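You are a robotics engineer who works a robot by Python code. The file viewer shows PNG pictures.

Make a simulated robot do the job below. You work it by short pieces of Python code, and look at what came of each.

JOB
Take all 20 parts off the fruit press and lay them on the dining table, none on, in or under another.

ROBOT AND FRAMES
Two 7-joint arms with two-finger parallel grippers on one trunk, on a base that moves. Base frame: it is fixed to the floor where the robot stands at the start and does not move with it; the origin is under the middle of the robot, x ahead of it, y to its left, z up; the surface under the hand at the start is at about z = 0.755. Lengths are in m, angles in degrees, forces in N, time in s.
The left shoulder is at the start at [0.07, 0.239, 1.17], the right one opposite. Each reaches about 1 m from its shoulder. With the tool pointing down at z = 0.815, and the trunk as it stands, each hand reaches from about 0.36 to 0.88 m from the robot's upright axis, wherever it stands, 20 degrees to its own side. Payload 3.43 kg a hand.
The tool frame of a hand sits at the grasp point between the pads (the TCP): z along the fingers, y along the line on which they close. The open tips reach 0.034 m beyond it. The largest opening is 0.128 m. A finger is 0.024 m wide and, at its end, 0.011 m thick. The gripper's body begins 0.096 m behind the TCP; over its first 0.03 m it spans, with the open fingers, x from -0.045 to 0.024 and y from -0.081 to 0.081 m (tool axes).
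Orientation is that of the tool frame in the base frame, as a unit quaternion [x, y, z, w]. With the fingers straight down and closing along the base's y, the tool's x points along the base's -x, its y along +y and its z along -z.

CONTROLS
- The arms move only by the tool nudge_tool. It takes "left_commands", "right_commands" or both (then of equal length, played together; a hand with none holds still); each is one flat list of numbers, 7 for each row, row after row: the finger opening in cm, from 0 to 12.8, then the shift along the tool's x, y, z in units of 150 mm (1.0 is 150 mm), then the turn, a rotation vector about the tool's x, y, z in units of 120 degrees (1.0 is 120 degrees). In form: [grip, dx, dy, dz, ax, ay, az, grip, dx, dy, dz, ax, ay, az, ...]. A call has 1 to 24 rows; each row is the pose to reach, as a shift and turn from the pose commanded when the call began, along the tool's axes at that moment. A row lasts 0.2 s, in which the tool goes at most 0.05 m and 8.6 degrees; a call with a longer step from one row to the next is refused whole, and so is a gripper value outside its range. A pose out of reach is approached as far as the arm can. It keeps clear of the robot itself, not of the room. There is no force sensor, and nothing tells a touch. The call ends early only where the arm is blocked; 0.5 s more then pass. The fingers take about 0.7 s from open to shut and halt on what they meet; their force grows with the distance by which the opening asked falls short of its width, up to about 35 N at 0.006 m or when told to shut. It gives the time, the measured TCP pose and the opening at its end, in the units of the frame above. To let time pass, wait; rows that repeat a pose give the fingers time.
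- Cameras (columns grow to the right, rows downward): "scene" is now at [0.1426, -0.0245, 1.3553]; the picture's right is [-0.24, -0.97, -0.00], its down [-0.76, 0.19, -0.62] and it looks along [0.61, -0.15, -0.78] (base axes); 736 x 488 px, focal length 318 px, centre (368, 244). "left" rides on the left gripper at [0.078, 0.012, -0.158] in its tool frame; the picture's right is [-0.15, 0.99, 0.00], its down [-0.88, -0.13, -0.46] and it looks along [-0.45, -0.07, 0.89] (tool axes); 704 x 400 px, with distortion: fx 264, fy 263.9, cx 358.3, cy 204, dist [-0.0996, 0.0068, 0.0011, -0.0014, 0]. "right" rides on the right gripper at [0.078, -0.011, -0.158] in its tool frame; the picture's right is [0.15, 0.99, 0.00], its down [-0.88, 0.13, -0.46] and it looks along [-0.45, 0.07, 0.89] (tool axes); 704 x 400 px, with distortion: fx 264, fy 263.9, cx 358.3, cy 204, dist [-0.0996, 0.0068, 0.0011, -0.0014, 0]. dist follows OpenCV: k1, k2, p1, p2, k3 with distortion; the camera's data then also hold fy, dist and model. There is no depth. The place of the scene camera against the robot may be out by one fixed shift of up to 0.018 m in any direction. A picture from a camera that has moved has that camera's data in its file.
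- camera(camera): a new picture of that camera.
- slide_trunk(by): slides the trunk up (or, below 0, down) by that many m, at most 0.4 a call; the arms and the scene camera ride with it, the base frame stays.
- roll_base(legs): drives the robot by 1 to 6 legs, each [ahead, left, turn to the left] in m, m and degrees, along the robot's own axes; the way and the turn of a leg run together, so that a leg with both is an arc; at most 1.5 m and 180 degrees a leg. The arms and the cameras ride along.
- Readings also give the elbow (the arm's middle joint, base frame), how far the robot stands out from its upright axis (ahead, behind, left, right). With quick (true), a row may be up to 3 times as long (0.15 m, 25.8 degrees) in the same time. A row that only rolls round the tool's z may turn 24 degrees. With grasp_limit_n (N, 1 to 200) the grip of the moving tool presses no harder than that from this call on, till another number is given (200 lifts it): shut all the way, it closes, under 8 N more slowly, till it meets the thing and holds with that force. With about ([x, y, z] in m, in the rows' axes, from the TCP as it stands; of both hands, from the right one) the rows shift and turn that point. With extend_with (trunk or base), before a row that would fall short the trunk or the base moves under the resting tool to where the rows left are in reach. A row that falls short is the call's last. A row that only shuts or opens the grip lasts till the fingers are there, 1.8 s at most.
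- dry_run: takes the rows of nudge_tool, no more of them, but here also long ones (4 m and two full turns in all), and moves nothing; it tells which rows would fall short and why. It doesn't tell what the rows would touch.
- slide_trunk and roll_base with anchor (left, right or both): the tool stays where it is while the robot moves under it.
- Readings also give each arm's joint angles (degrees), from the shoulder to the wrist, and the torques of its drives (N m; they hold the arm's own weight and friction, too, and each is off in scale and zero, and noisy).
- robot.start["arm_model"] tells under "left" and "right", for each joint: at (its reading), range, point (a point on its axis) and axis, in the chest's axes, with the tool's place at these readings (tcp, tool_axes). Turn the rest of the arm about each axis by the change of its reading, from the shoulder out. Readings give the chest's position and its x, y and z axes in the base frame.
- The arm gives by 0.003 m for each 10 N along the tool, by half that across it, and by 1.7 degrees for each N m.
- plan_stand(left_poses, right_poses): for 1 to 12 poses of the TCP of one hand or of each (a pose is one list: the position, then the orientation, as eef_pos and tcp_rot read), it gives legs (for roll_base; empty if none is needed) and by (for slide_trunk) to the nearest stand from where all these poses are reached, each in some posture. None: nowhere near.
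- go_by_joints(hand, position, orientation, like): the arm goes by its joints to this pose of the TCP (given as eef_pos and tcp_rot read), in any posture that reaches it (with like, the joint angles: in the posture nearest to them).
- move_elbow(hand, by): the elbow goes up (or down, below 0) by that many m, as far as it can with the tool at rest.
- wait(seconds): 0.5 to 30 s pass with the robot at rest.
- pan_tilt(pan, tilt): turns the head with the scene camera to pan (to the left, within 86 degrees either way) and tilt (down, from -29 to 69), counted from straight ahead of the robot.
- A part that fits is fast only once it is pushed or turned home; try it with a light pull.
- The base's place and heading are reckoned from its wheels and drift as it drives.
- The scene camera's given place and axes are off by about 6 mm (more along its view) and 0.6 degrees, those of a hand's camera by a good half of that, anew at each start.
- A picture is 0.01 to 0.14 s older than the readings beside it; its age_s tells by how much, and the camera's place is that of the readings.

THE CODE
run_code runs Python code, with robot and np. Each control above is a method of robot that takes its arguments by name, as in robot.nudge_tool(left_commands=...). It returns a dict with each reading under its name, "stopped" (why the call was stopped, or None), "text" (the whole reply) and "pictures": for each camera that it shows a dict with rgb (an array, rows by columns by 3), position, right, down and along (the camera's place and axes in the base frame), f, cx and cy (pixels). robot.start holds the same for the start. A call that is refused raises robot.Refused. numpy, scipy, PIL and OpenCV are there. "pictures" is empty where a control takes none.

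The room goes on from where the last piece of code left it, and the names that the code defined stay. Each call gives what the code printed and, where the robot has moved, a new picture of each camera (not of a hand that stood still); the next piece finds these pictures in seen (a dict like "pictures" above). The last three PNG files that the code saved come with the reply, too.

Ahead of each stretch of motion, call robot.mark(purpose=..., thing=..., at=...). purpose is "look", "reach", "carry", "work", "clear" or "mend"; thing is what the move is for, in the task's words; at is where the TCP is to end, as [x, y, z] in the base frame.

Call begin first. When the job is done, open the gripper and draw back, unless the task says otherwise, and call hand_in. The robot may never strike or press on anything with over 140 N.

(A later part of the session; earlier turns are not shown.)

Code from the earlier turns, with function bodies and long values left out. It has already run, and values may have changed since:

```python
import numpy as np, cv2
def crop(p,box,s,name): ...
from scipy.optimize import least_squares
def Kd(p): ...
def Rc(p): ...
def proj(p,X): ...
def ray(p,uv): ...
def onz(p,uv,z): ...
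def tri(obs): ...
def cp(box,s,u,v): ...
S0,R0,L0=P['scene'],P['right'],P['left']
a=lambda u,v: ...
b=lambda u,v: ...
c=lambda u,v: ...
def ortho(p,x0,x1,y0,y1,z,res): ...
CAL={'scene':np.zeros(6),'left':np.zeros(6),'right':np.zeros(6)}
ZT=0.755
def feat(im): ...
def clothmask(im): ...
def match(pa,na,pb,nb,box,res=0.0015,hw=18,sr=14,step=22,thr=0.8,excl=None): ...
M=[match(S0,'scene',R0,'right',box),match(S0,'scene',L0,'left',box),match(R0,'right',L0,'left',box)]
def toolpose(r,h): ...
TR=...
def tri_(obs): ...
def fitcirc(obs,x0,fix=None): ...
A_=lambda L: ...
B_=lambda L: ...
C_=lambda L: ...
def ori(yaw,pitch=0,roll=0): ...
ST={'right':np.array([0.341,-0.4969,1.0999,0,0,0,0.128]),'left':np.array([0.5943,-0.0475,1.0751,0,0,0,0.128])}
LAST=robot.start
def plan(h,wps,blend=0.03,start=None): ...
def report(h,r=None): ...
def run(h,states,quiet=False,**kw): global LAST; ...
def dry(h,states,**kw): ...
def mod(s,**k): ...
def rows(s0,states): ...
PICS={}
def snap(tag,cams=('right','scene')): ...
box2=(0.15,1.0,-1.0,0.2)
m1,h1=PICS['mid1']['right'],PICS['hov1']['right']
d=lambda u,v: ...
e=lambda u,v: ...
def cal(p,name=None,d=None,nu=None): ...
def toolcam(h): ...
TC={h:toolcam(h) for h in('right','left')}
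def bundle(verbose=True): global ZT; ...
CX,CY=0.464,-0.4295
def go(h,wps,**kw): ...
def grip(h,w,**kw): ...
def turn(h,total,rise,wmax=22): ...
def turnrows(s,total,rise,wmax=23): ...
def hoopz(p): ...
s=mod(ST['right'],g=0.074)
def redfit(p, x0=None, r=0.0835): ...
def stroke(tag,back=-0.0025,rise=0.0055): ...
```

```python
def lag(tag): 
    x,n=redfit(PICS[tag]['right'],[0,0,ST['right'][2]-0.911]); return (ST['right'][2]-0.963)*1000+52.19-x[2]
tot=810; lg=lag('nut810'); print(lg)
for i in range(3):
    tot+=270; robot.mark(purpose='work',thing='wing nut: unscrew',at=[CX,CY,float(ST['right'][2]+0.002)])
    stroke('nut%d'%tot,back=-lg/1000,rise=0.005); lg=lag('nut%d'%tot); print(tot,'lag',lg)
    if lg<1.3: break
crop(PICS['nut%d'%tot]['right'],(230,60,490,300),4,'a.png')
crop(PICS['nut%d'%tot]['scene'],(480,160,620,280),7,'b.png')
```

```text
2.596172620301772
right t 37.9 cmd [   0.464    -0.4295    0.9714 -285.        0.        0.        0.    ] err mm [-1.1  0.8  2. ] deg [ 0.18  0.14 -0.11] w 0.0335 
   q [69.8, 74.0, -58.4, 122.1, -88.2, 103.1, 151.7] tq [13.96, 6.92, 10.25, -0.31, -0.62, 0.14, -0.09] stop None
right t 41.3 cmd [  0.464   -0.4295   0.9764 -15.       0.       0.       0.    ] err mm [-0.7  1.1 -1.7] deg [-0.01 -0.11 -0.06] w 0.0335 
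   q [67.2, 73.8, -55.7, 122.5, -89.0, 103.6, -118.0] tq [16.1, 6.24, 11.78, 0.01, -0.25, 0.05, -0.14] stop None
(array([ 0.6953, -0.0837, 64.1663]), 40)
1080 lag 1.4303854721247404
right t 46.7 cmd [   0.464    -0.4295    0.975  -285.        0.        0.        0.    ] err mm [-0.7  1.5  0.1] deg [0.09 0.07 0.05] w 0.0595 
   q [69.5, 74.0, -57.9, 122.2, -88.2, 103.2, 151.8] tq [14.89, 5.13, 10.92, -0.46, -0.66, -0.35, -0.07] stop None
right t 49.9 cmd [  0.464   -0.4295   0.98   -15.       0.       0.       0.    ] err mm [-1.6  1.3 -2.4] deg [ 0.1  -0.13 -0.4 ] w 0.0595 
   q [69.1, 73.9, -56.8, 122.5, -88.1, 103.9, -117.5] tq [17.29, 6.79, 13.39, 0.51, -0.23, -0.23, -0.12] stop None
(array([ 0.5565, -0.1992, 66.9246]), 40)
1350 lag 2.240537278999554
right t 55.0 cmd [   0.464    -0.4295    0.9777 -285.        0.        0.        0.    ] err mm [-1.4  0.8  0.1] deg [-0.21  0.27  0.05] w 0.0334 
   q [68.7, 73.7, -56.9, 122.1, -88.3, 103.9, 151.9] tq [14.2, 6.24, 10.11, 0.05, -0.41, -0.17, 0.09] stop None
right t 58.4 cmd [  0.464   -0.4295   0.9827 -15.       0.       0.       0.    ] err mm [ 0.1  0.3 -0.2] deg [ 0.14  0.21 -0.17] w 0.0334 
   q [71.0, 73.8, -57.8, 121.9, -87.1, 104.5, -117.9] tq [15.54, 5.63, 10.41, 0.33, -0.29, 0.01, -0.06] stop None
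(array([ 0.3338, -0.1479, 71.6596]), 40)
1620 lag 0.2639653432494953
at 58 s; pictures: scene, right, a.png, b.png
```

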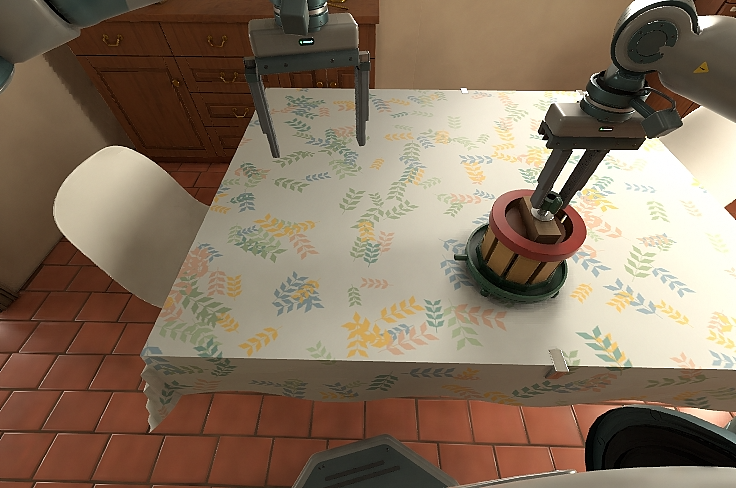

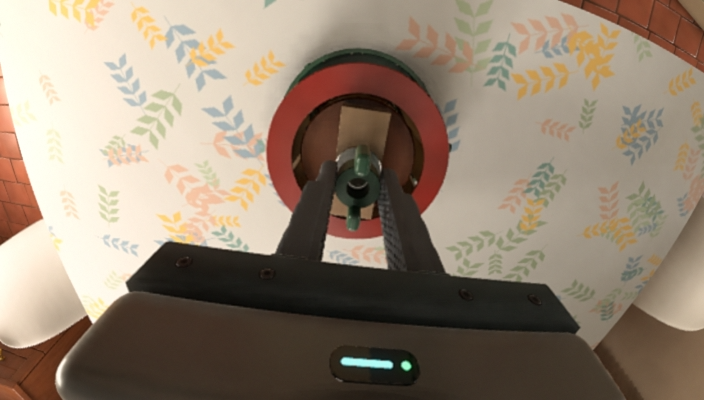

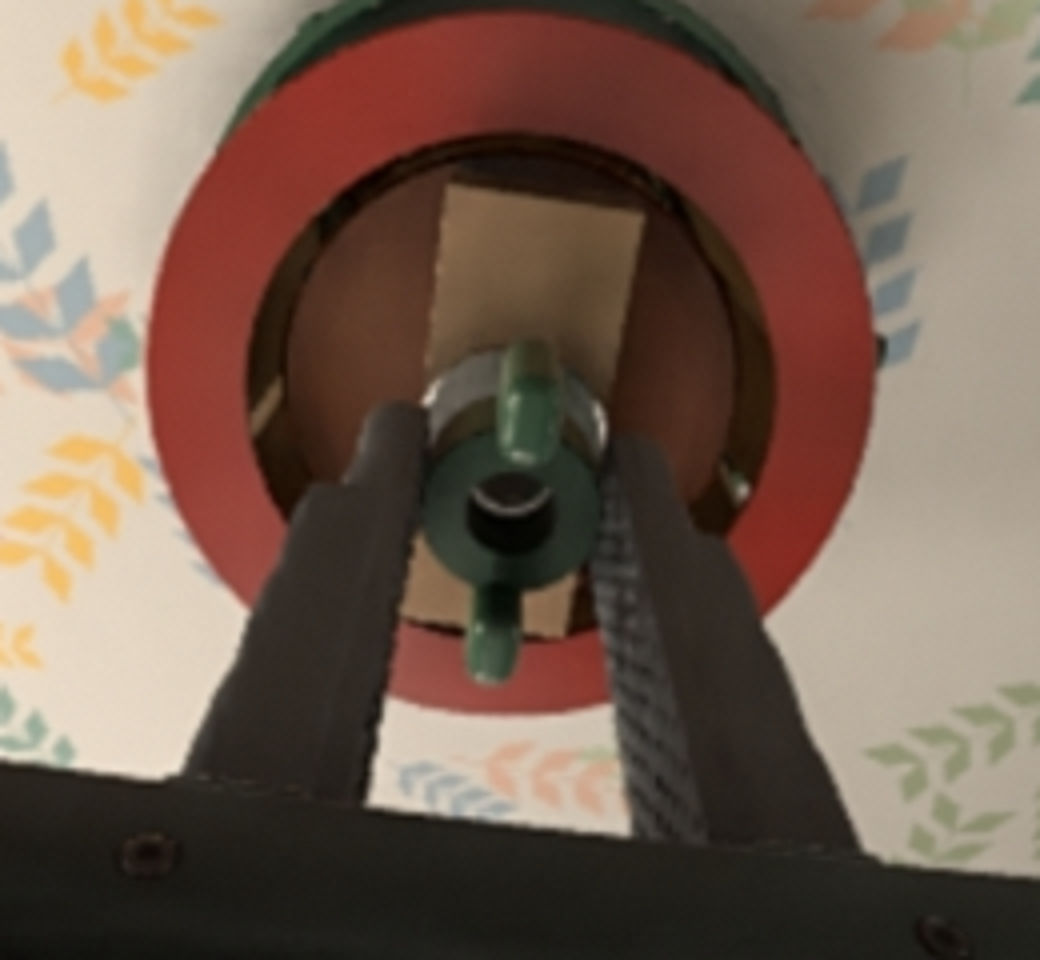

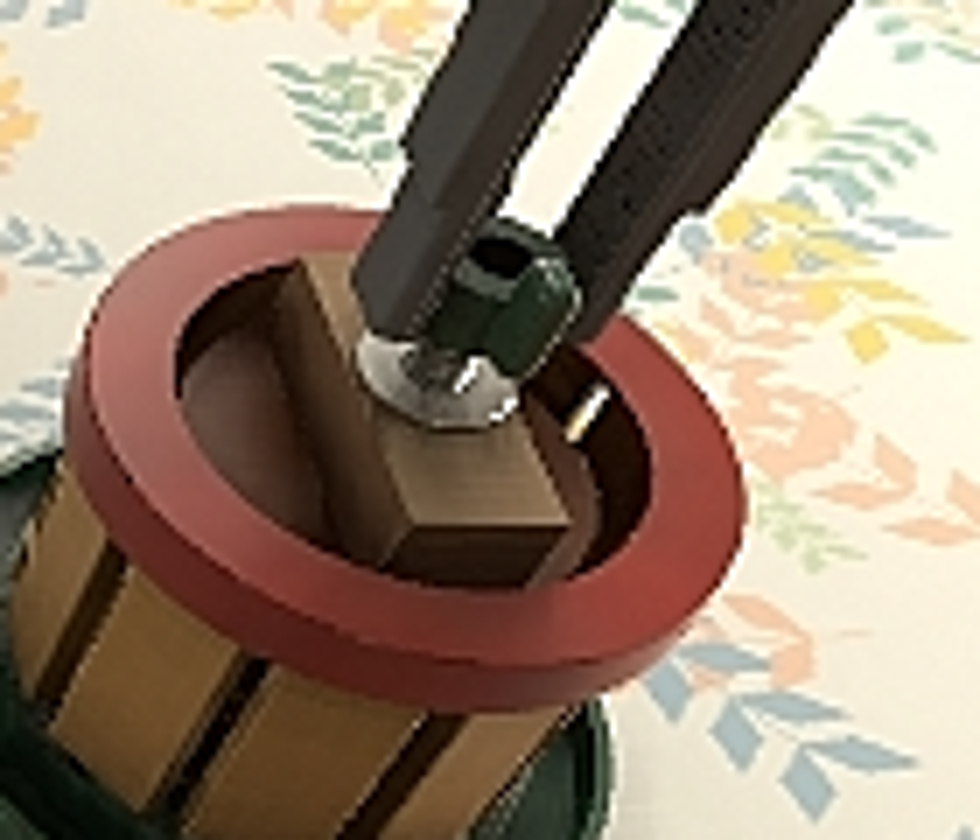

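```python
U=np.array([0.964,-0.266]);V=np.array([0.266,0.964]);C0=np.array([0.442,0.339])
def T(u,w): return C0+u*U-w*V
robot.mark(purpose='carry',thing='wing nut',at=[*T(0.45,0.72),0.791])
s=ST['right']
go('right',[(mod(s,z=0.998),0.008)])
snap('nutup'); print('lag',lag('nutup'))
assert lag('nutup')<2
x,y=T(0.45,0.72)
go('right',[(mod(s,z=1.005,dx=0.01),0.02),(mod(s,x=0.61,y=-0.46,z=0.98),0.045),(mod(s,x=x,y=y,z=0.86),0.045),(mod(s,x=x,y=y,z=0.80),0.03),(mod(s,x=x,y=y,z=0.7915),0.006)])
snap('nutdown')
crop(PICS['nutdown']['right'],(230,60,490,300),4,'a.png')
crop(PICS['nutdown']['scene'],(460,130,620,280),6,'b.png')
```

```text
right t 59.8 cmd [  0.464   -0.4295   0.998  -15.       0.       0.       0.    ] err mm [ 1.4 -1.2  0.2] deg [ 0.13  0.1  -0.17] w 0.0334 
   q [72.5, 73.4, -56.9, 121.4, -85.8, 106.3, -117.7] tq [14.8, 5.63, 9.83, 0.99, 0.23, 0.26, -0.06] stop None
lag 0.5570624625380418
right t 62.6 cmd [  0.6843  -0.4748   0.7915 -15.       0.       0.       0.    ] err mm [0.5 0.5 1.5] deg [ 0.13  0.1  -0.17] w 0.0334 
   q [64.7, 49.1, -66.7, 69.5, -106.5, 87.5, -147.5] tq [25.55, 6.6, 9.71, 3.09, 0.0, 0.19, 0.01] stop None
at 63 s; pictures: scene, right, a.png, b.png
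```

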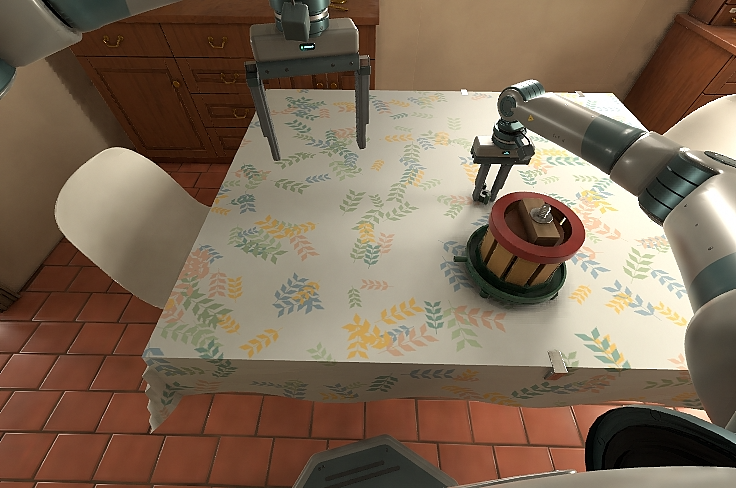

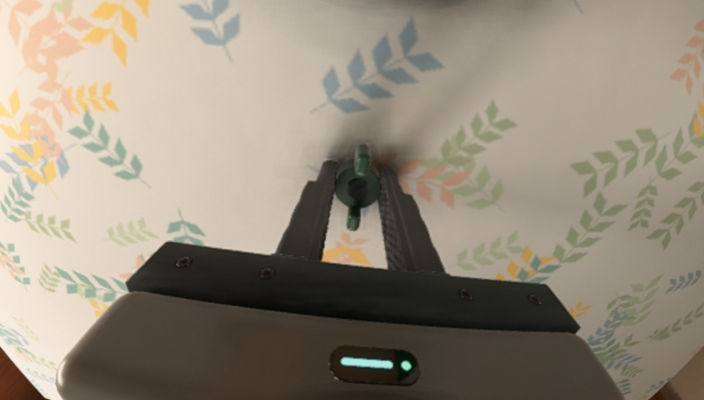

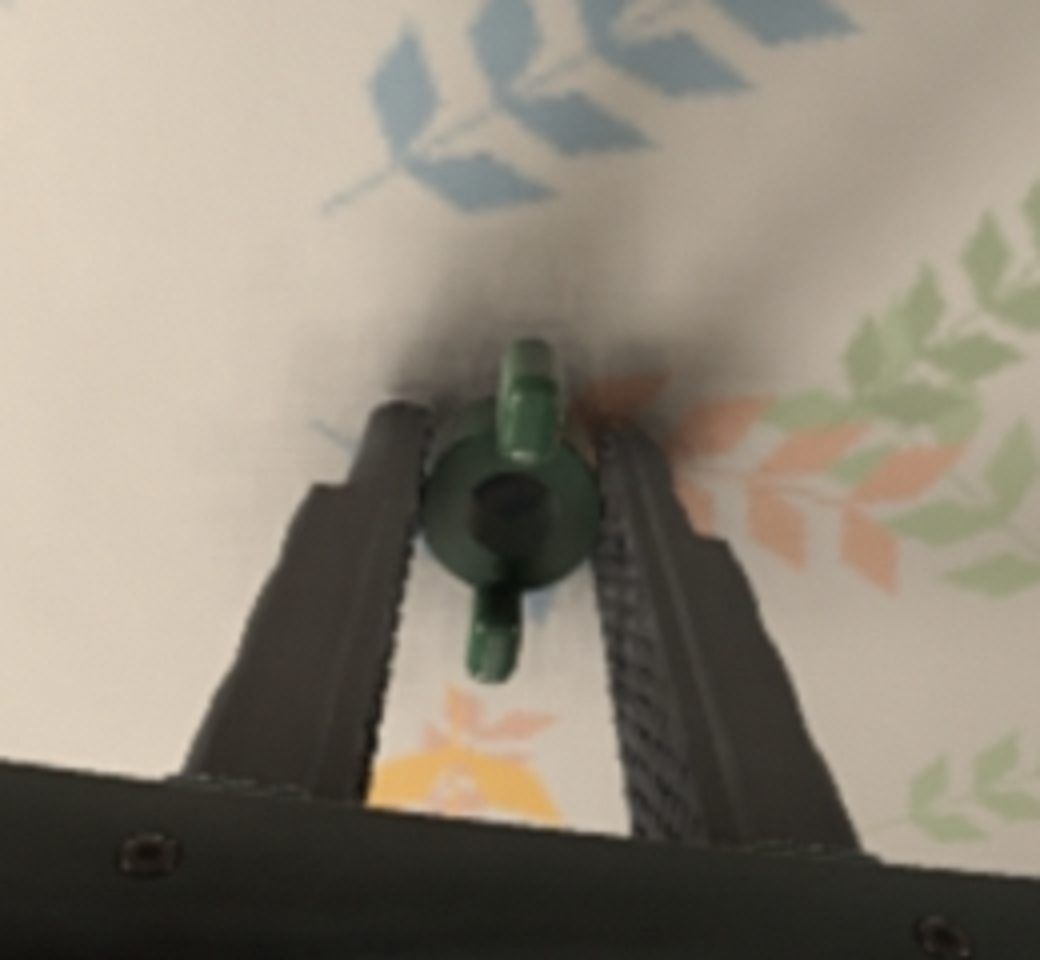

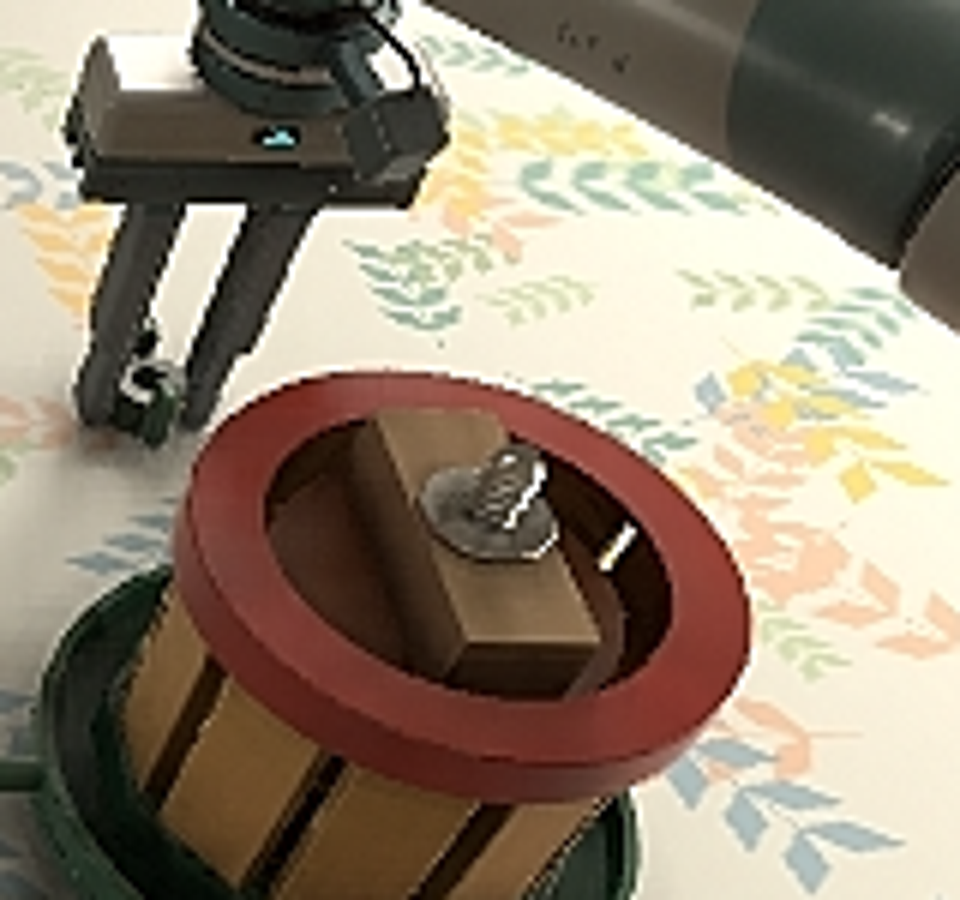

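```python
nd=PICS['nutdown']['right']; n9=PICS['nut90']['right']; n27=PICS['nut270']['right']; ng=PICS['nutgrip']['right']
for p in (nd,n9,n27,ng):
    M.append(match(S0,'scene',p,'right',box2)); 
M.append(match(L0,'left',nd,'right',box2)); M.append(match(n9,'right',n27,'right',box2));M.append(match(R0,'right',n27,'right',box2));M.append(match(nd,'right',n27,'right',box2))
print([len(m[4]) for m in M])
# block corners: 1 near-left,2 near-right,3 far-left,4 far-right
TR[1]+= [(n9,'right',d(392,655)),(n27,'right',d(655,232))]
TR[2]+= [(n9,'right',d(570,675)),(n27,'right',d(441,200)),(ng,'right',d(770,408))]
TR[3]+= [(n9,'right',d(443,198)),(n27,'right',d(568,672))]
TR[4]+= [(n9,'right',d(656,228)),(n27,'right',d(390,655)),(ng,'right',d(268,338))]
bundle()
for T_ in TR: print(tri([(cal(p,n),uv) for p,n,uv in T_]))
def toolfromcam(p):
    q=cal(p); tc=cal(TC[p['name']]); R=Rc(q).T@Rc(tc); return q['position']-R@tc['position'],R
for k in ('nutgrip','nut90','nut270','nutdown'): print(k,toolfromcam(PICS[k]['right'])[0])
for k in ('nutgrip','nut90','nut270'): print(k,redfit(PICS[k]['right']))
```

```text
[123, 176, 30, 102, 35, 45, 73, 10, 15, 6, 51, 112, 153, 60, 26, 102, 68, 5]
{'scene': array([-0.0043,  0.0071,  0.0012, -0.002 , -0.0018,  0.0045]), 'left': array([ 0.0066,  0.0005,  0.0107,  0.0096, -0.0062,  0.0025]), 'right': array([ 0.0001,  0.0017, -0.0007,  0.0038, -0.0016,  0.0001])} 0.7535697074628148
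[0.23, 0.14, 0.45, 0.18, 0.5, 0.19, 0.28, 0.81, 0.7, 0.63, 0.28, 0.9, 1.07, 1.37, 7.87, 0.18, 0.27, 0.5, 0.71, 1.02, 0.76, 0.7]
[[-0.0291  0.0461  0.008  -0.0252 -0.0227  0.0544]
 [ 1.2842  0.3631 -0.4444 -0.0701 -0.5047  0.2614]
 [ 0.2698 -0.2006 -0.8963  0.0815 -0.0981  0.0297]
 [ 0.4732 -0.6474  0.7183  0.5572  0.3836  0.3336]
 [-1.3501 -0.2715 -0.2235 -0.2351  0.0029 -0.083 ]
 [-0.858  -0.6473 -1.6705 -0.383  -1.2946  0.7395]
 [-0.0088 -1.0139  0.4573 -0.934   0.5046 -2.1104]
 [ 0.6746 -0.5968 -1.0785  0.5508  1.2409 -0.8049]
 [-0.9523 -0.7591  0.0829 -0.6031 -0.2034  0.686 ]] [ 0.8587  0.3233  0.6324  1.9372 -0.7603 -0.8224 -0.3985  1.6227  0.1052 -1.4049  1.5161  1.4923 -0.834  -1.1436 -0.3678  1.6187 -0.0995 -0.5806
 -0.2346 -0.049 ]
(array([ 0.4641, -0.4297,  0.9493]), [array([-0.1,  0.2]), array([0.1, 0.6]), array([-0.2, -0.6]), array([-0.4, -0.7]), array([-0.2, -0.2])])
(array([ 0.421 , -0.3972,  0.9215]), [array([ 0.3, -0.2]), array([0.4, 0.3]), array([ 0.2, -0.3]), array([-1. , -0.3]), array([-0.7,  0.4]), array([-0.2, -0.3]), array([-0.8, -0.6])])
(array([ 0.4106, -0.4359,  0.9217]), [array([-0.4,  0.2]), array([-0.6,  0.5]), array([-0.5, -0.1]), array([-0.6, -0.3]), array([-0.5,  0.2]), array([-0.8,  0.2]), array([-0.1, -0.8]), array([-0.1, -0.3])])
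(array([ 0.5172, -0.4231,  0.9216]), [array([-0.3, -0.4]), array([ 0.1, -0.4]), array([-1.1, -0.1]), array([-0. , -0.4]), array([-1.4,  0.2])])
(array([ 0.5072, -0.4614,  0.9231]), [array([-0.3, -0. ]), array([-0. , -0.1]), array([-0.3,  0.2]), array([-0.2,  0.1]), array([-0.5, -0.2])])
nutgrip [ 0.4635 -0.4301  0.9637]
nut90 [ 0.4644 -0.4296  0.9649]
nut270 [ 0.4634 -0.4287  0.9668]
nutdown [ 0.6849 -0.4743  0.7927]
nutgrip (array([ 0.7275, -0.5952, 51.7714]), 40)
nut90 (array([ 0.5816, -0.5668, 52.898 ]), 39)
nut270 (array([ 0.4544, -0.2431, 54.8784]), 40)
at 63 s; pictures: none, as the robot has not moved
```

```python
del M[14]; bundle(False); print(CAL,ZT)
robot.mark(purpose='clear',thing='wing nut',at=[0.684,-0.475,0.86])
grip('right',0.058,quiet=True)
s=ST['right']
robot.mark(purpose='reach',thing='washer',at=[CX,CY,0.955])
go('right',[(mod(s,z=0.85),0.03),(mod(s,x=0.62,y=-0.462,z=0.975,yaw=-50),0.045),(mod(s,x=0.50,y=-0.437,z=1.005,yaw=-97),0.045),(mod(s,x=CX,y=CY,z=0.995,yaw=-105),0.03),(mod(s,x=CX,y=CY,z=0.966,yaw=-105),0.015)])
o=snap('wash0'); print(redfit(o['right']))
crop(o['right'],(280,110,440,250),6,'a.png')
crop(o['scene'],(460,130,620,280),6,'b.png')
```

```text
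{'scene': array([-0.0044,  0.0072,  0.0012, -0.0022, -0.0019,  0.0045]), 'left': array([ 0.0066,  0.0004,  0.0108,  0.0097, -0.0062,  0.0026]), 'right': array([ 0.0002,  0.0017, -0.0007,  0.0038, -0.0015,  0.    ])} 0.7535313795418622
right t 67.1 cmd [   0.464    -0.4295    0.966  -105.        0.        0.        0.058 ] err mm [-0.1  0.4  1.4] deg [ 0.04  0.32 -0.11] w 0.0583 
   q [72.3, 74.5, -62.5, 122.1, -88.4, 101.3, -28.2] tq [13.63, 5.7, 10.02, 0.54, 0.1, 0.09, -0.06] stop None
(array([ 0.9059, -0.5803, 55.0597]), 40)
at 67 s; pictures: scene, right, a.png, b.png
```

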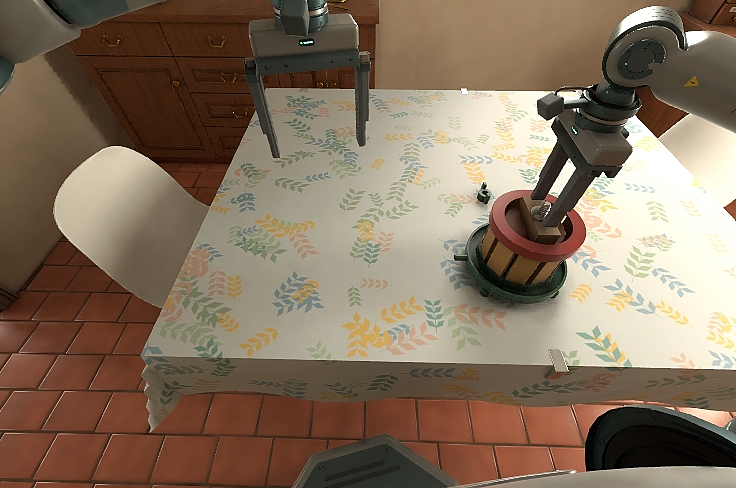

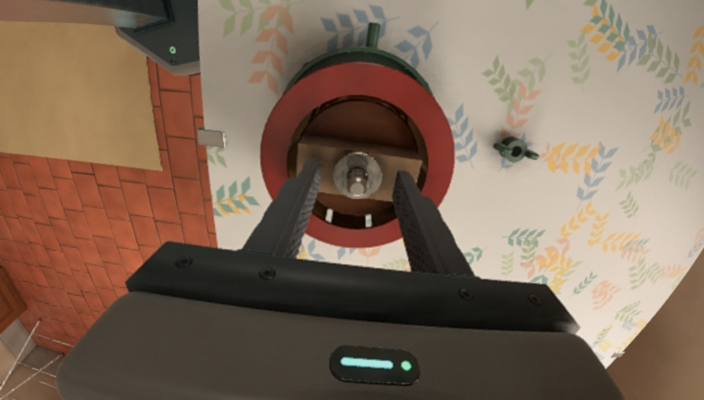

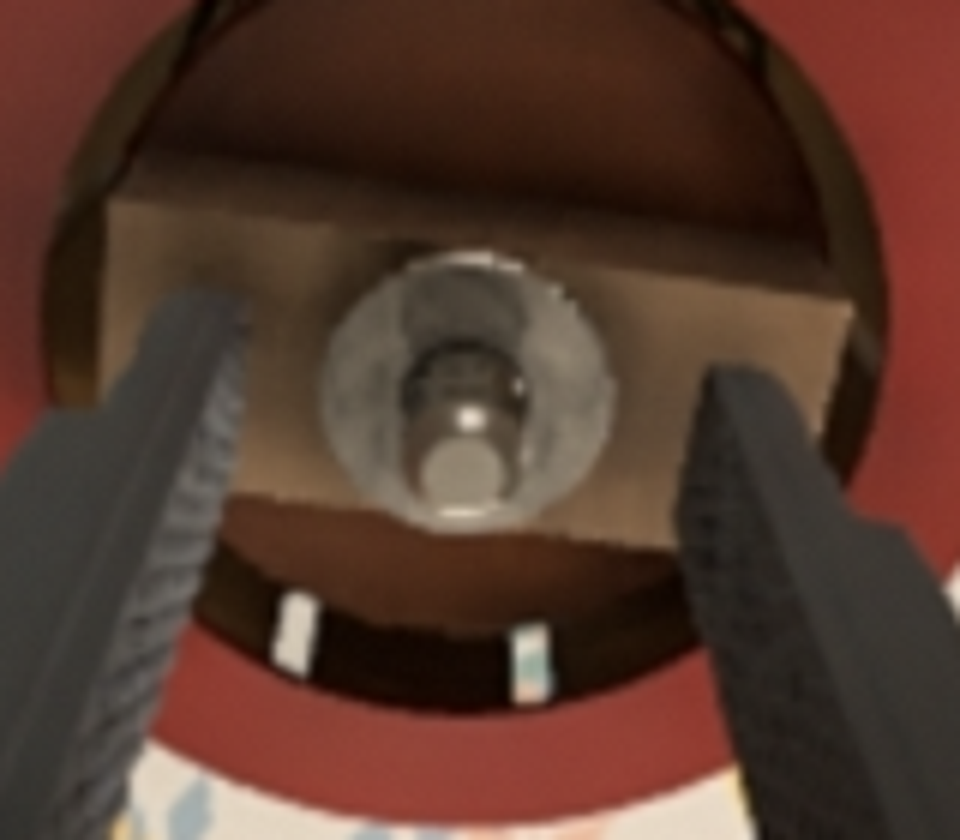

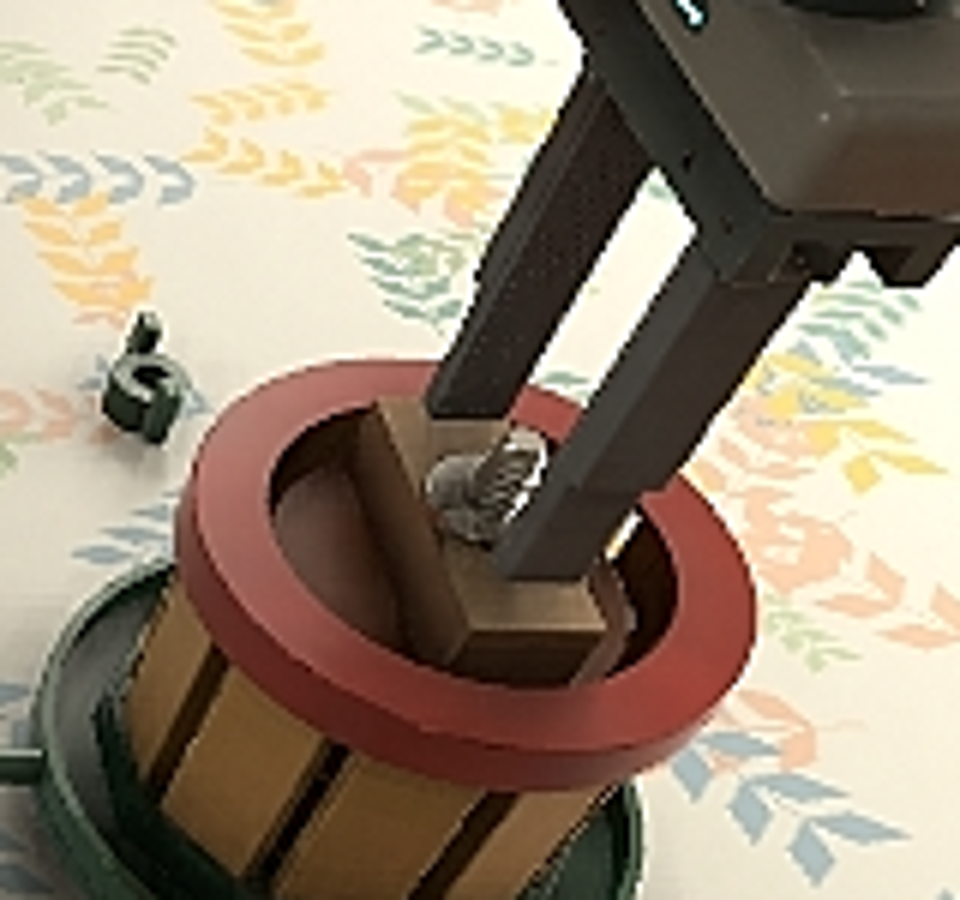

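```python
s=ST['right']
go('right',[(mod(s,z=0.9545,g=0.05),0.005)])
o=snap('wash1'); x,n=redfit(o['right']); print(x,'lag',55.06-(0.966-0.9545)*1000-x[2])
crop(o['right'],(280,110,440,250),6,'a.png')
crop(o['scene'],(500,180,580,250),10,'b.png')
```

```text
right t 69.0 cmd [   0.464    -0.4295    0.9545 -105.        0.        0.        0.05  ] err mm [0.3 0.5 4.2] deg [ 0.    0.   -0.11] w 0.0502 
   q [72.5, 75.0, -64.7, 122.3, -89.5, 99.3, -28.6] tq [10.61, 4.01, 7.71, -0.04, 0.01, 0.2, -0.02] stop None
[ 1.1095 -1.1963 46.8411] lag -3.2811139006927235
at 69 s; pictures: scene, right, a.png, b.png
```

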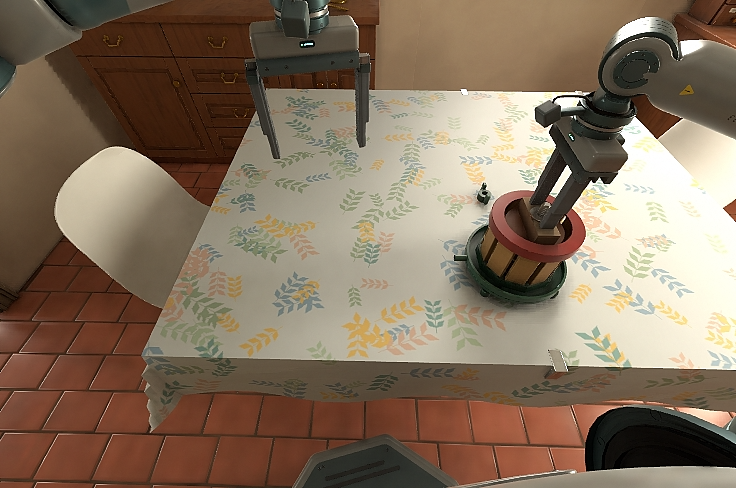

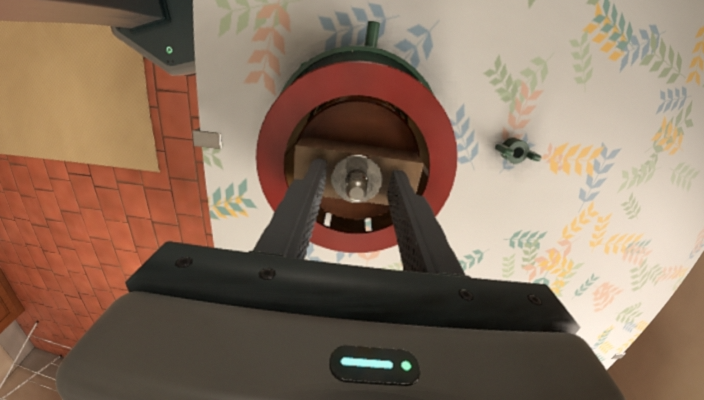

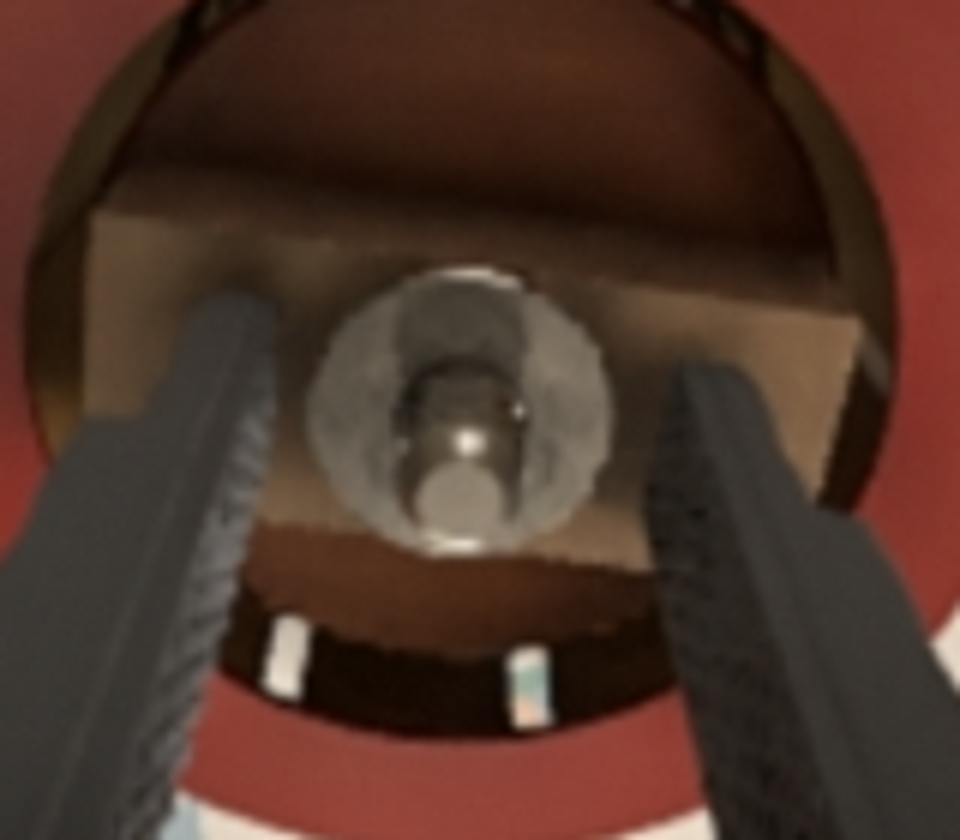

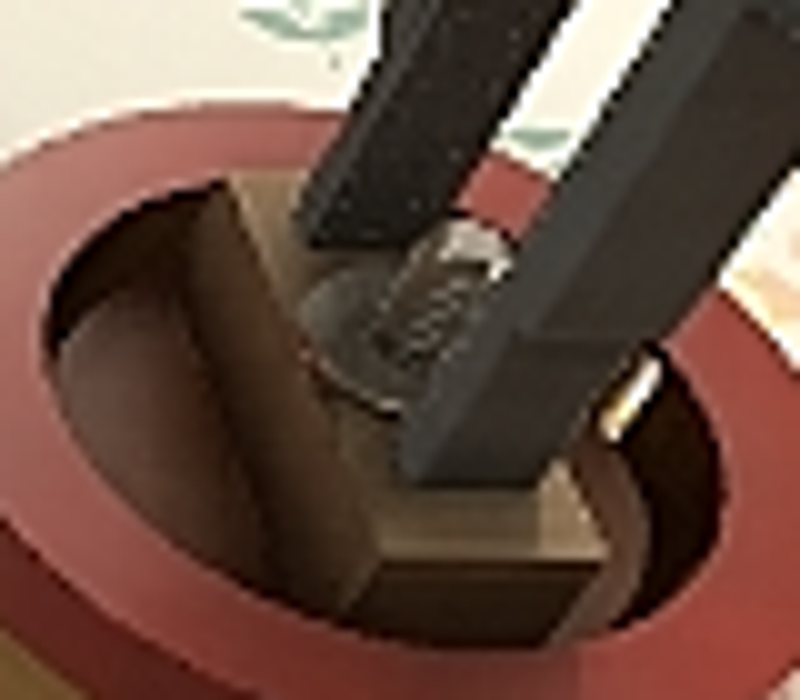

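```python
s=ST['right']
run('right',[mod(s,z=0.9575),mod(s,z=0.9575,g=0)],grasp_limit_n=20)
o=snap('wash2'); print(redfit(o['right']))
w=LAST['right_width']; assert 0.033<w<0.043
x,y=T(0.45,0.80)
robot.mark(purpose='carry',thing='washer',at=[x,y,0.79])
s=ST['right']
go('right',[(mod(s,z=0.997),0.012)])
o=snap('wash3')
crop(o['right'],(280,110,440,250),6,'a.png')
crop(o['scene'],(500,160,600,250),9,'b.png')
```

```text
right t 69.9 cmd [   0.464    -0.4295    0.9575 -105.        0.        0.        0.    ] err mm [0.2 0.8 1.3] deg [-0.16  0.02 -0.11] w 0.0391 
   q [72.6, 75.0, -64.6, 122.4, -89.4, 99.5, -28.3] tq [13.54, 3.99, 10.05, 0.7, 0.38, 0.42, 0.01] stop None
(array([ 0.8912, -1.0825, 46.9506]), 40)
right t 71.3 cmd [   0.464    -0.4295    0.997  -105.        0.        0.        0.    ] err mm [ 0.5  1.6 -0.5] deg [ 0.    0.   -0.11] w 0.0387 
   q [76.2, 74.0, -62.0, 121.5, -85.5, 104.4, -27.7] tq [14.69, 3.47, 10.03, 0.25, 0.2, 0.27, 0.0] stop None
at 71 s; pictures: scene, right, a.png, b.png
```

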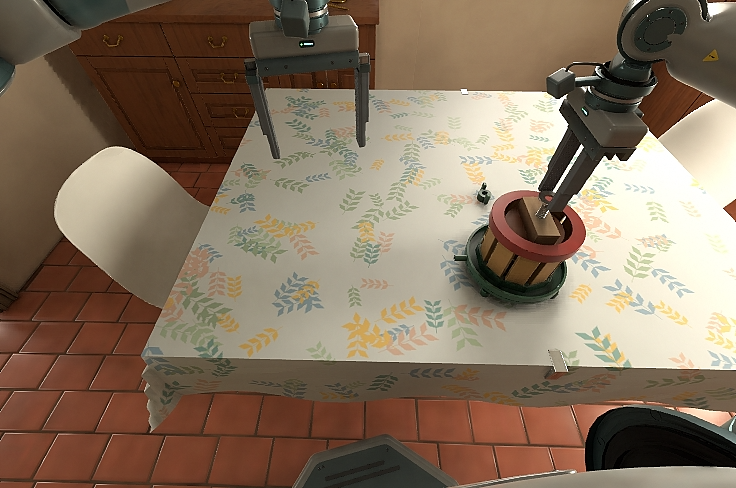

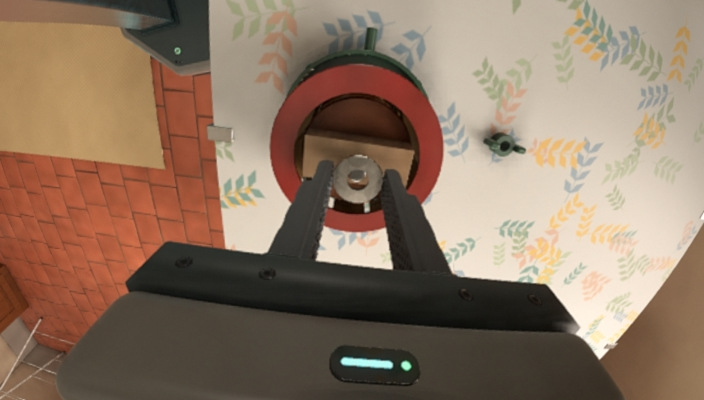

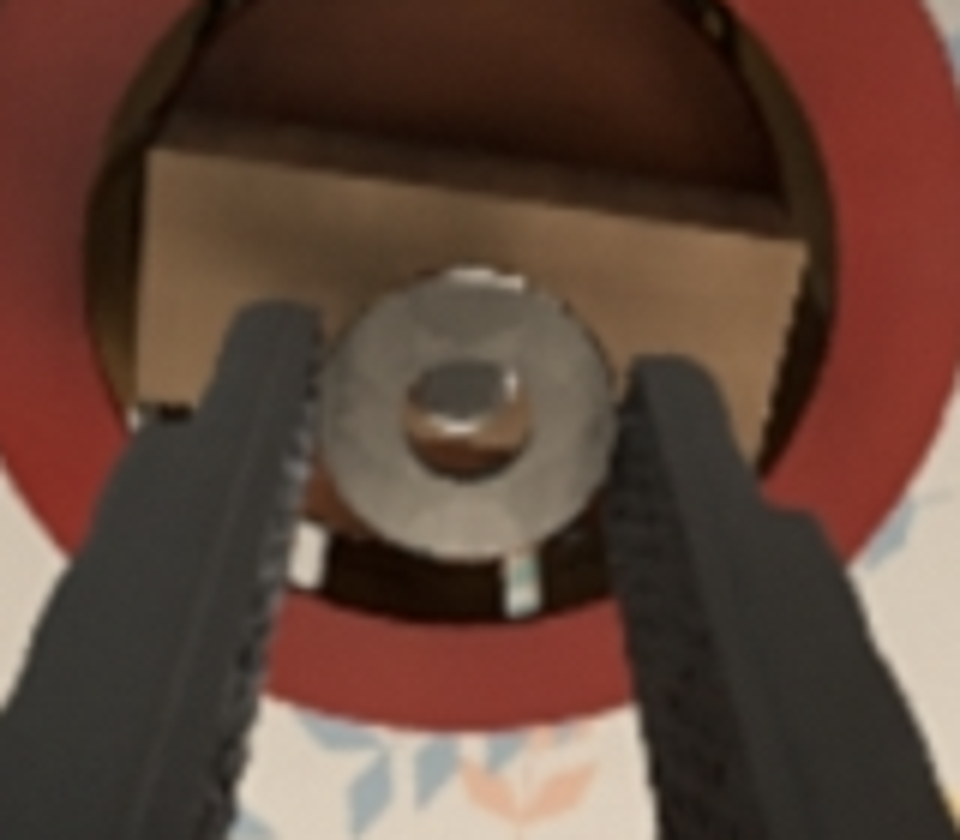

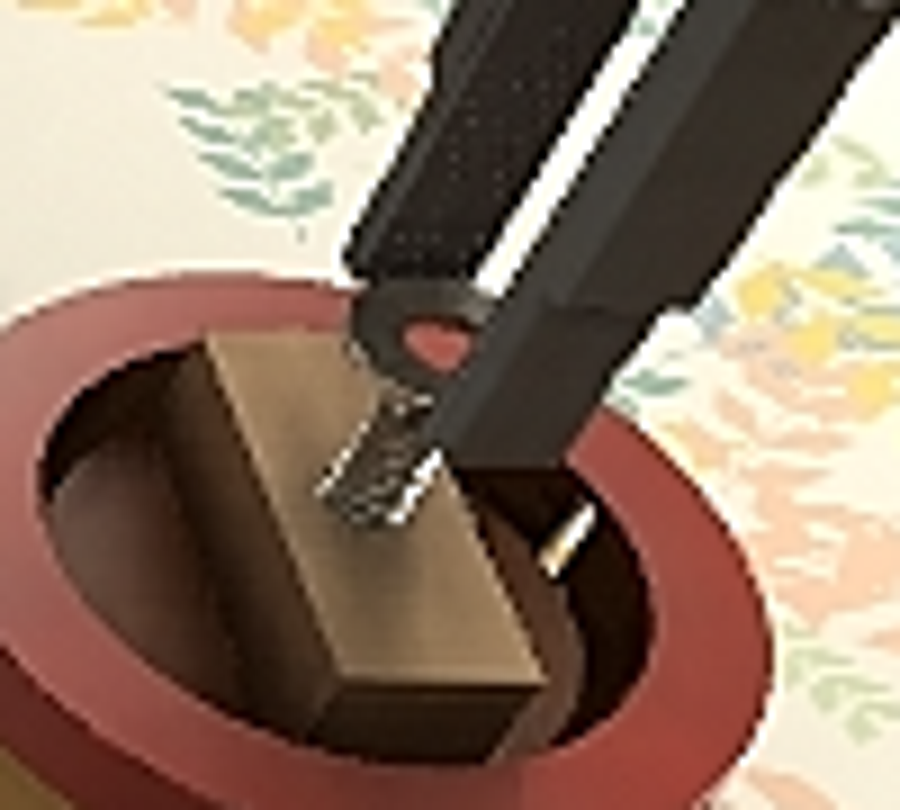

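```python
x,y=T(0.45,0.80); s=ST['right']
go('right',[(mod(s,x=0.59,y=-0.505,z=0.985),0.045),(mod(s,x=x,y=y,z=0.87),0.045),(mod(s,x=x,y=y,z=0.802),0.03),(mod(s,x=x,y=y,z=0.7905),0.005)])
o=snap('wash4'); crop(o['right'],(280,110,440,250),6,'a.png')
robot.mark(purpose='clear',thing='washer',at=[x,y,0.85])
grip('right',0.056,quiet=True)
s=ST['right']
robot.mark(purpose='reach',thing='press block',at=[CX,CY,0.935])
go('right',[(mod(s,z=0.85),0.03),(mod(s,x=0.61,y=-0.52,z=0.975,yaw=-70),0.045),(mod(s,x=0.49,y=-0.445,z=1.005,yaw=-25),0.045),(mod(s,x=CX,y=CY,z=0.995,yaw=-15),0.03),(mod(s,x=CX,y=CY,z=0.975,yaw=-15),0.015)])
o=snap('blk0'); print(redfit(o['right']))
crop(o['right'],(250,60,470,260),5,'b.png')
```

```text
right t 74.3 cmd [   0.663    -0.5519    0.7905 -105.        0.        0.        0.    ] err mm [-0.1 -1.2  0.8] deg [-0.07  0.09 -0.11] w 0.0387 
   q [64.7, 54.5, -67.2, 65.7, -103.9, 85.6, -66.1] tq [22.74, 6.97, 9.73, 2.14, 0.01, 0.16, -0.11] stop None
right t 78.6 cmd [  0.464   -0.4295   0.975  -15.       0.       0.       0.056 ] err mm [-1.5  1.6  0.8] deg [-0.01 -0.11  0.05] w 0.056 
   q [74.0, 74.6, -63.3, 122.4, -88.0, 101.6, -117.8] tq [13.59, 5.3, 10.31, 0.74, 0.03, 0.2, 0.02] stop None
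(array([ 2.0588, -1.0035, 64.9184]), 37)
at 79 s; pictures: scene, right, a.png, b.png
```

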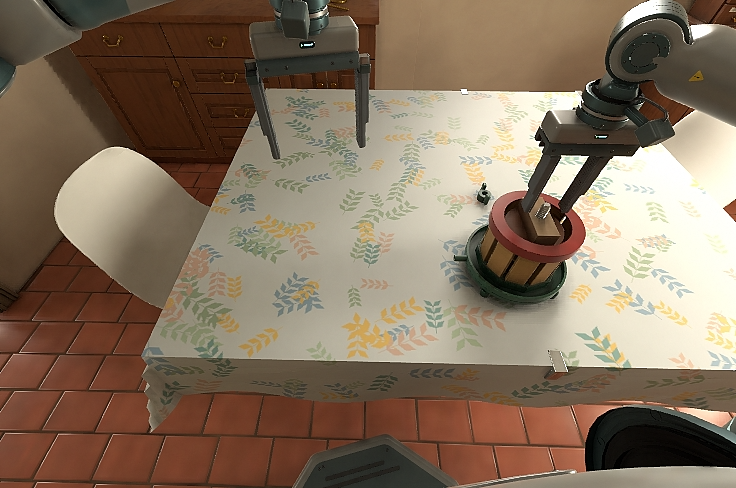

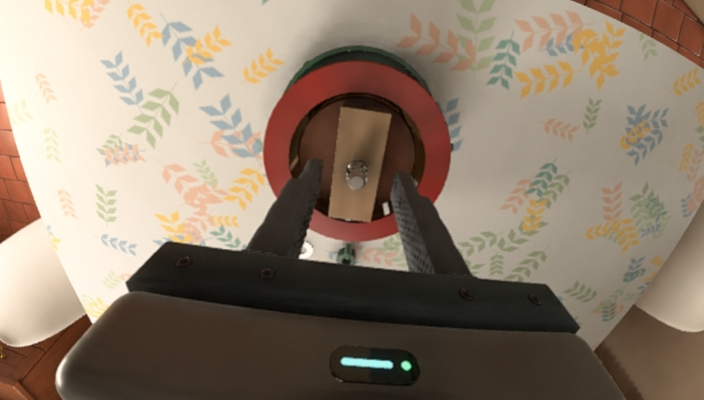

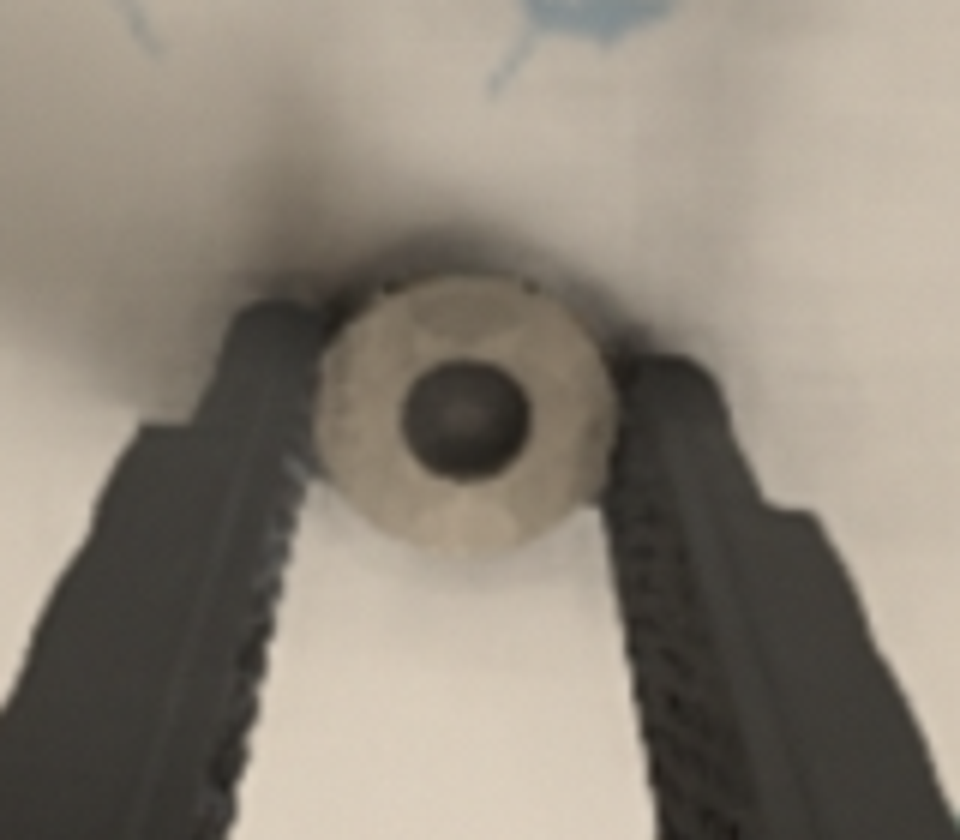

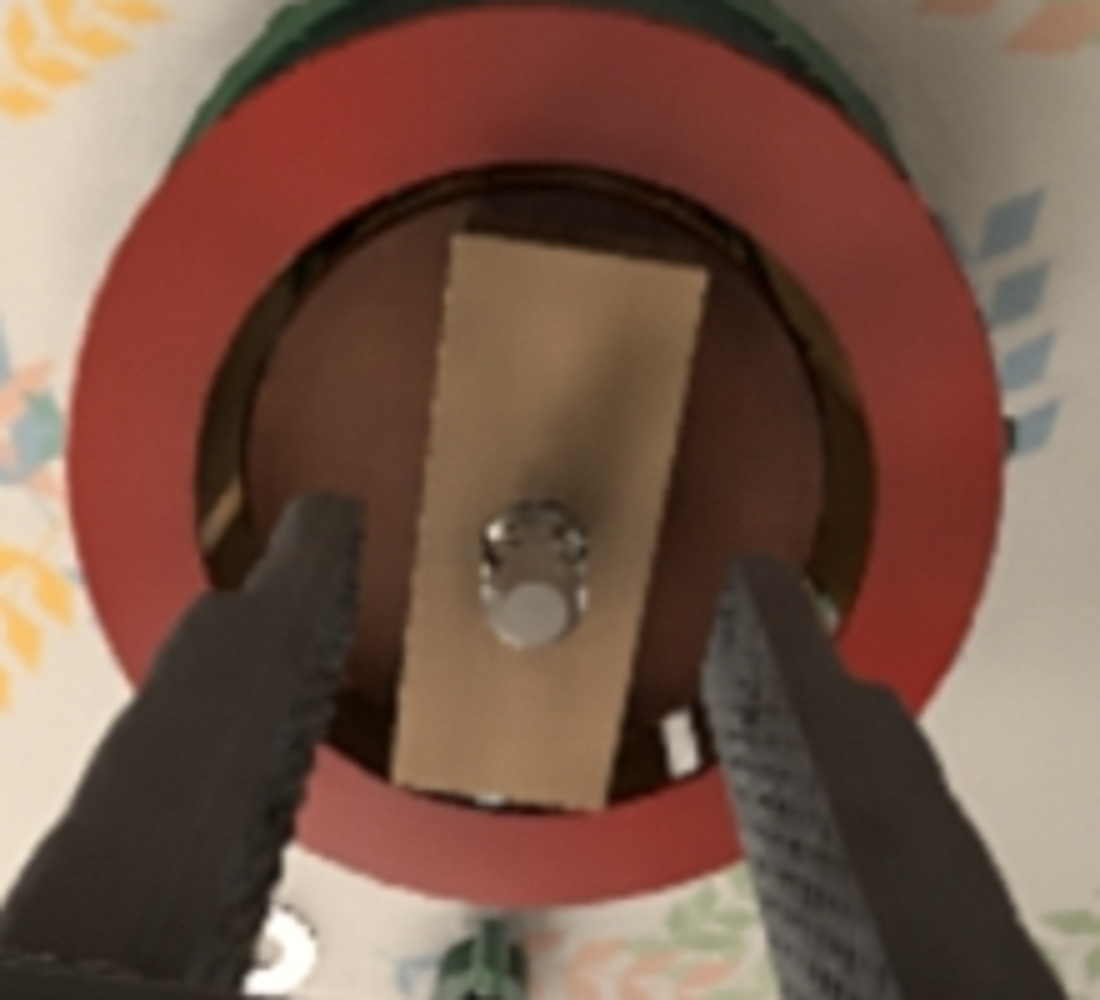

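```python
E_=lambda L:[e(*x) for x in L]; D_=lambda L:[d(*x) for x in L]
f_=lambda L:[cp((250,60),5,*x) for x in L]
bk=PICS['blk0']['right']
print('plate',fitcirc([(cal(m1),E_([(192,370),(240,225),(380,140),(540,160),(670,450),(600,590),(460,650),(330,620)])),
  (cal(ng),D_([(520,168),(400,195),(650,200),(470,625),(570,622),(735,330)])),
  (cal(n9),D_([(272,390),(300,270),(750,400),(720,270)])),
  (cal(S0,'scene'),A_([(400,255),(440,228),(735,350),(740,400)]))],[.464,-.43,.89,.06]))
for nm,L in (('in',[(160,370),(215,205),(400,93),(600,135),(720,380),(660,575),(450,687),(250,610)]),):
    print('hoop in',fitcirc([(cal(m1),E_(L)),(cal(ng),D_([(224,400),(300,225),(510,142),(720,230),(797,430),(510,685),(370,650),(660,645)])),(cal(S0,'scene'),A_([(385,262),(420,195),(470,172),(430,365),(520,428),(640,452),(750,425),(793,350),(750,250)]))],[.464,-.43,.91,.06]))
print('block bottom corner',tri([(cal(S0,'scene'),a(470,225)),(cal(PICS['wash0']['right']),cp((280,110),6,825,240))]))
print('hoop bottom',fitcirc([(cal(S0,'scene'),A_([(295,310),(340,410),(450,495),(560,543),(680,555),(780,530)])),(cal(L0,'left'),C_([(555,500),(520,330),(430,200),(525,660)]))],[.464,-.43,.89,.0835],fix=np.array([np.nan,np.nan,np.nan,.0835])))
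```

```text
plate (array([ 0.4643, -0.4292,  0.8924,  0.0556]), np.float64(0.95))
hoop in (array([ 0.464 , -0.4293,  0.9097,  0.0614]), np.float64(0.56))
block bottom corner (array([ 0.5164, -0.4249,  0.8939]), [array([-0.6, -0.2]), array([-0.9,  1.1])])
hoop bottom (array([ 0.4635, -0.4299,  0.887 ,  0.0835]), np.float64(0.86))
at 79 s; pictures: none, as the robot has not moved
```

```python
CX,CY=0.4633,-0.4298
s=ST['right']
go('right',[(mod(s,x=CX,y=CY,z=0.939,g=0.054),0.015)],quiet=True)
grip('right',0,grasp_limit_n=25)
w=LAST['right_width']; assert 0.033<w<0.045
x,y=T(0.42,0.91)
robot.mark(purpose='carry',thing='press block',at=[x,y,0.80])
s=ST['right']
go('right',[(mod(s,z=0.95),0.007),(mod(s,z=1.008),0.016)])
o=snap('blk1'); print(redfit(o['right'],[0,0,0.097]))
crop(o['right'],(250,60,470,260),5,'a.png')
crop(o['scene'],(470,150,610,270),7,'b.png')
```

```text
right t 80.5 cmd [  0.4633  -0.4298   0.939  -15.       0.       0.       0.    ] err mm [-0.1  1.1  1.8] deg [ 0.13  0.1  -0.17] w 0.0398 
   q [69.9, 75.3, -64.9, 122.7, -91.3, 97.3, -118.6] tq [12.78, 5.56, 10.34, 0.77, 0.34, 0.14, -0.04] stop None
right t 82.4 cmd [  0.4633  -0.4298   1.008  -15.       0.       0.       0.    ] err mm [0.  0.8 0.8] deg [ 0.13  0.1  -0.17] w 0.0398 
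   q [80.5, 74.2, -64.6, 121.1, -83.7, 105.2, -117.6] tq [15.1, 2.16, 10.33, -0.07, 0.09, 0.26, -0.23] stop None
(array([ 1.0586, -0.0448, 96.6321]), 34)
at 82 s; pictures: scene, right, a.png, b.png
```

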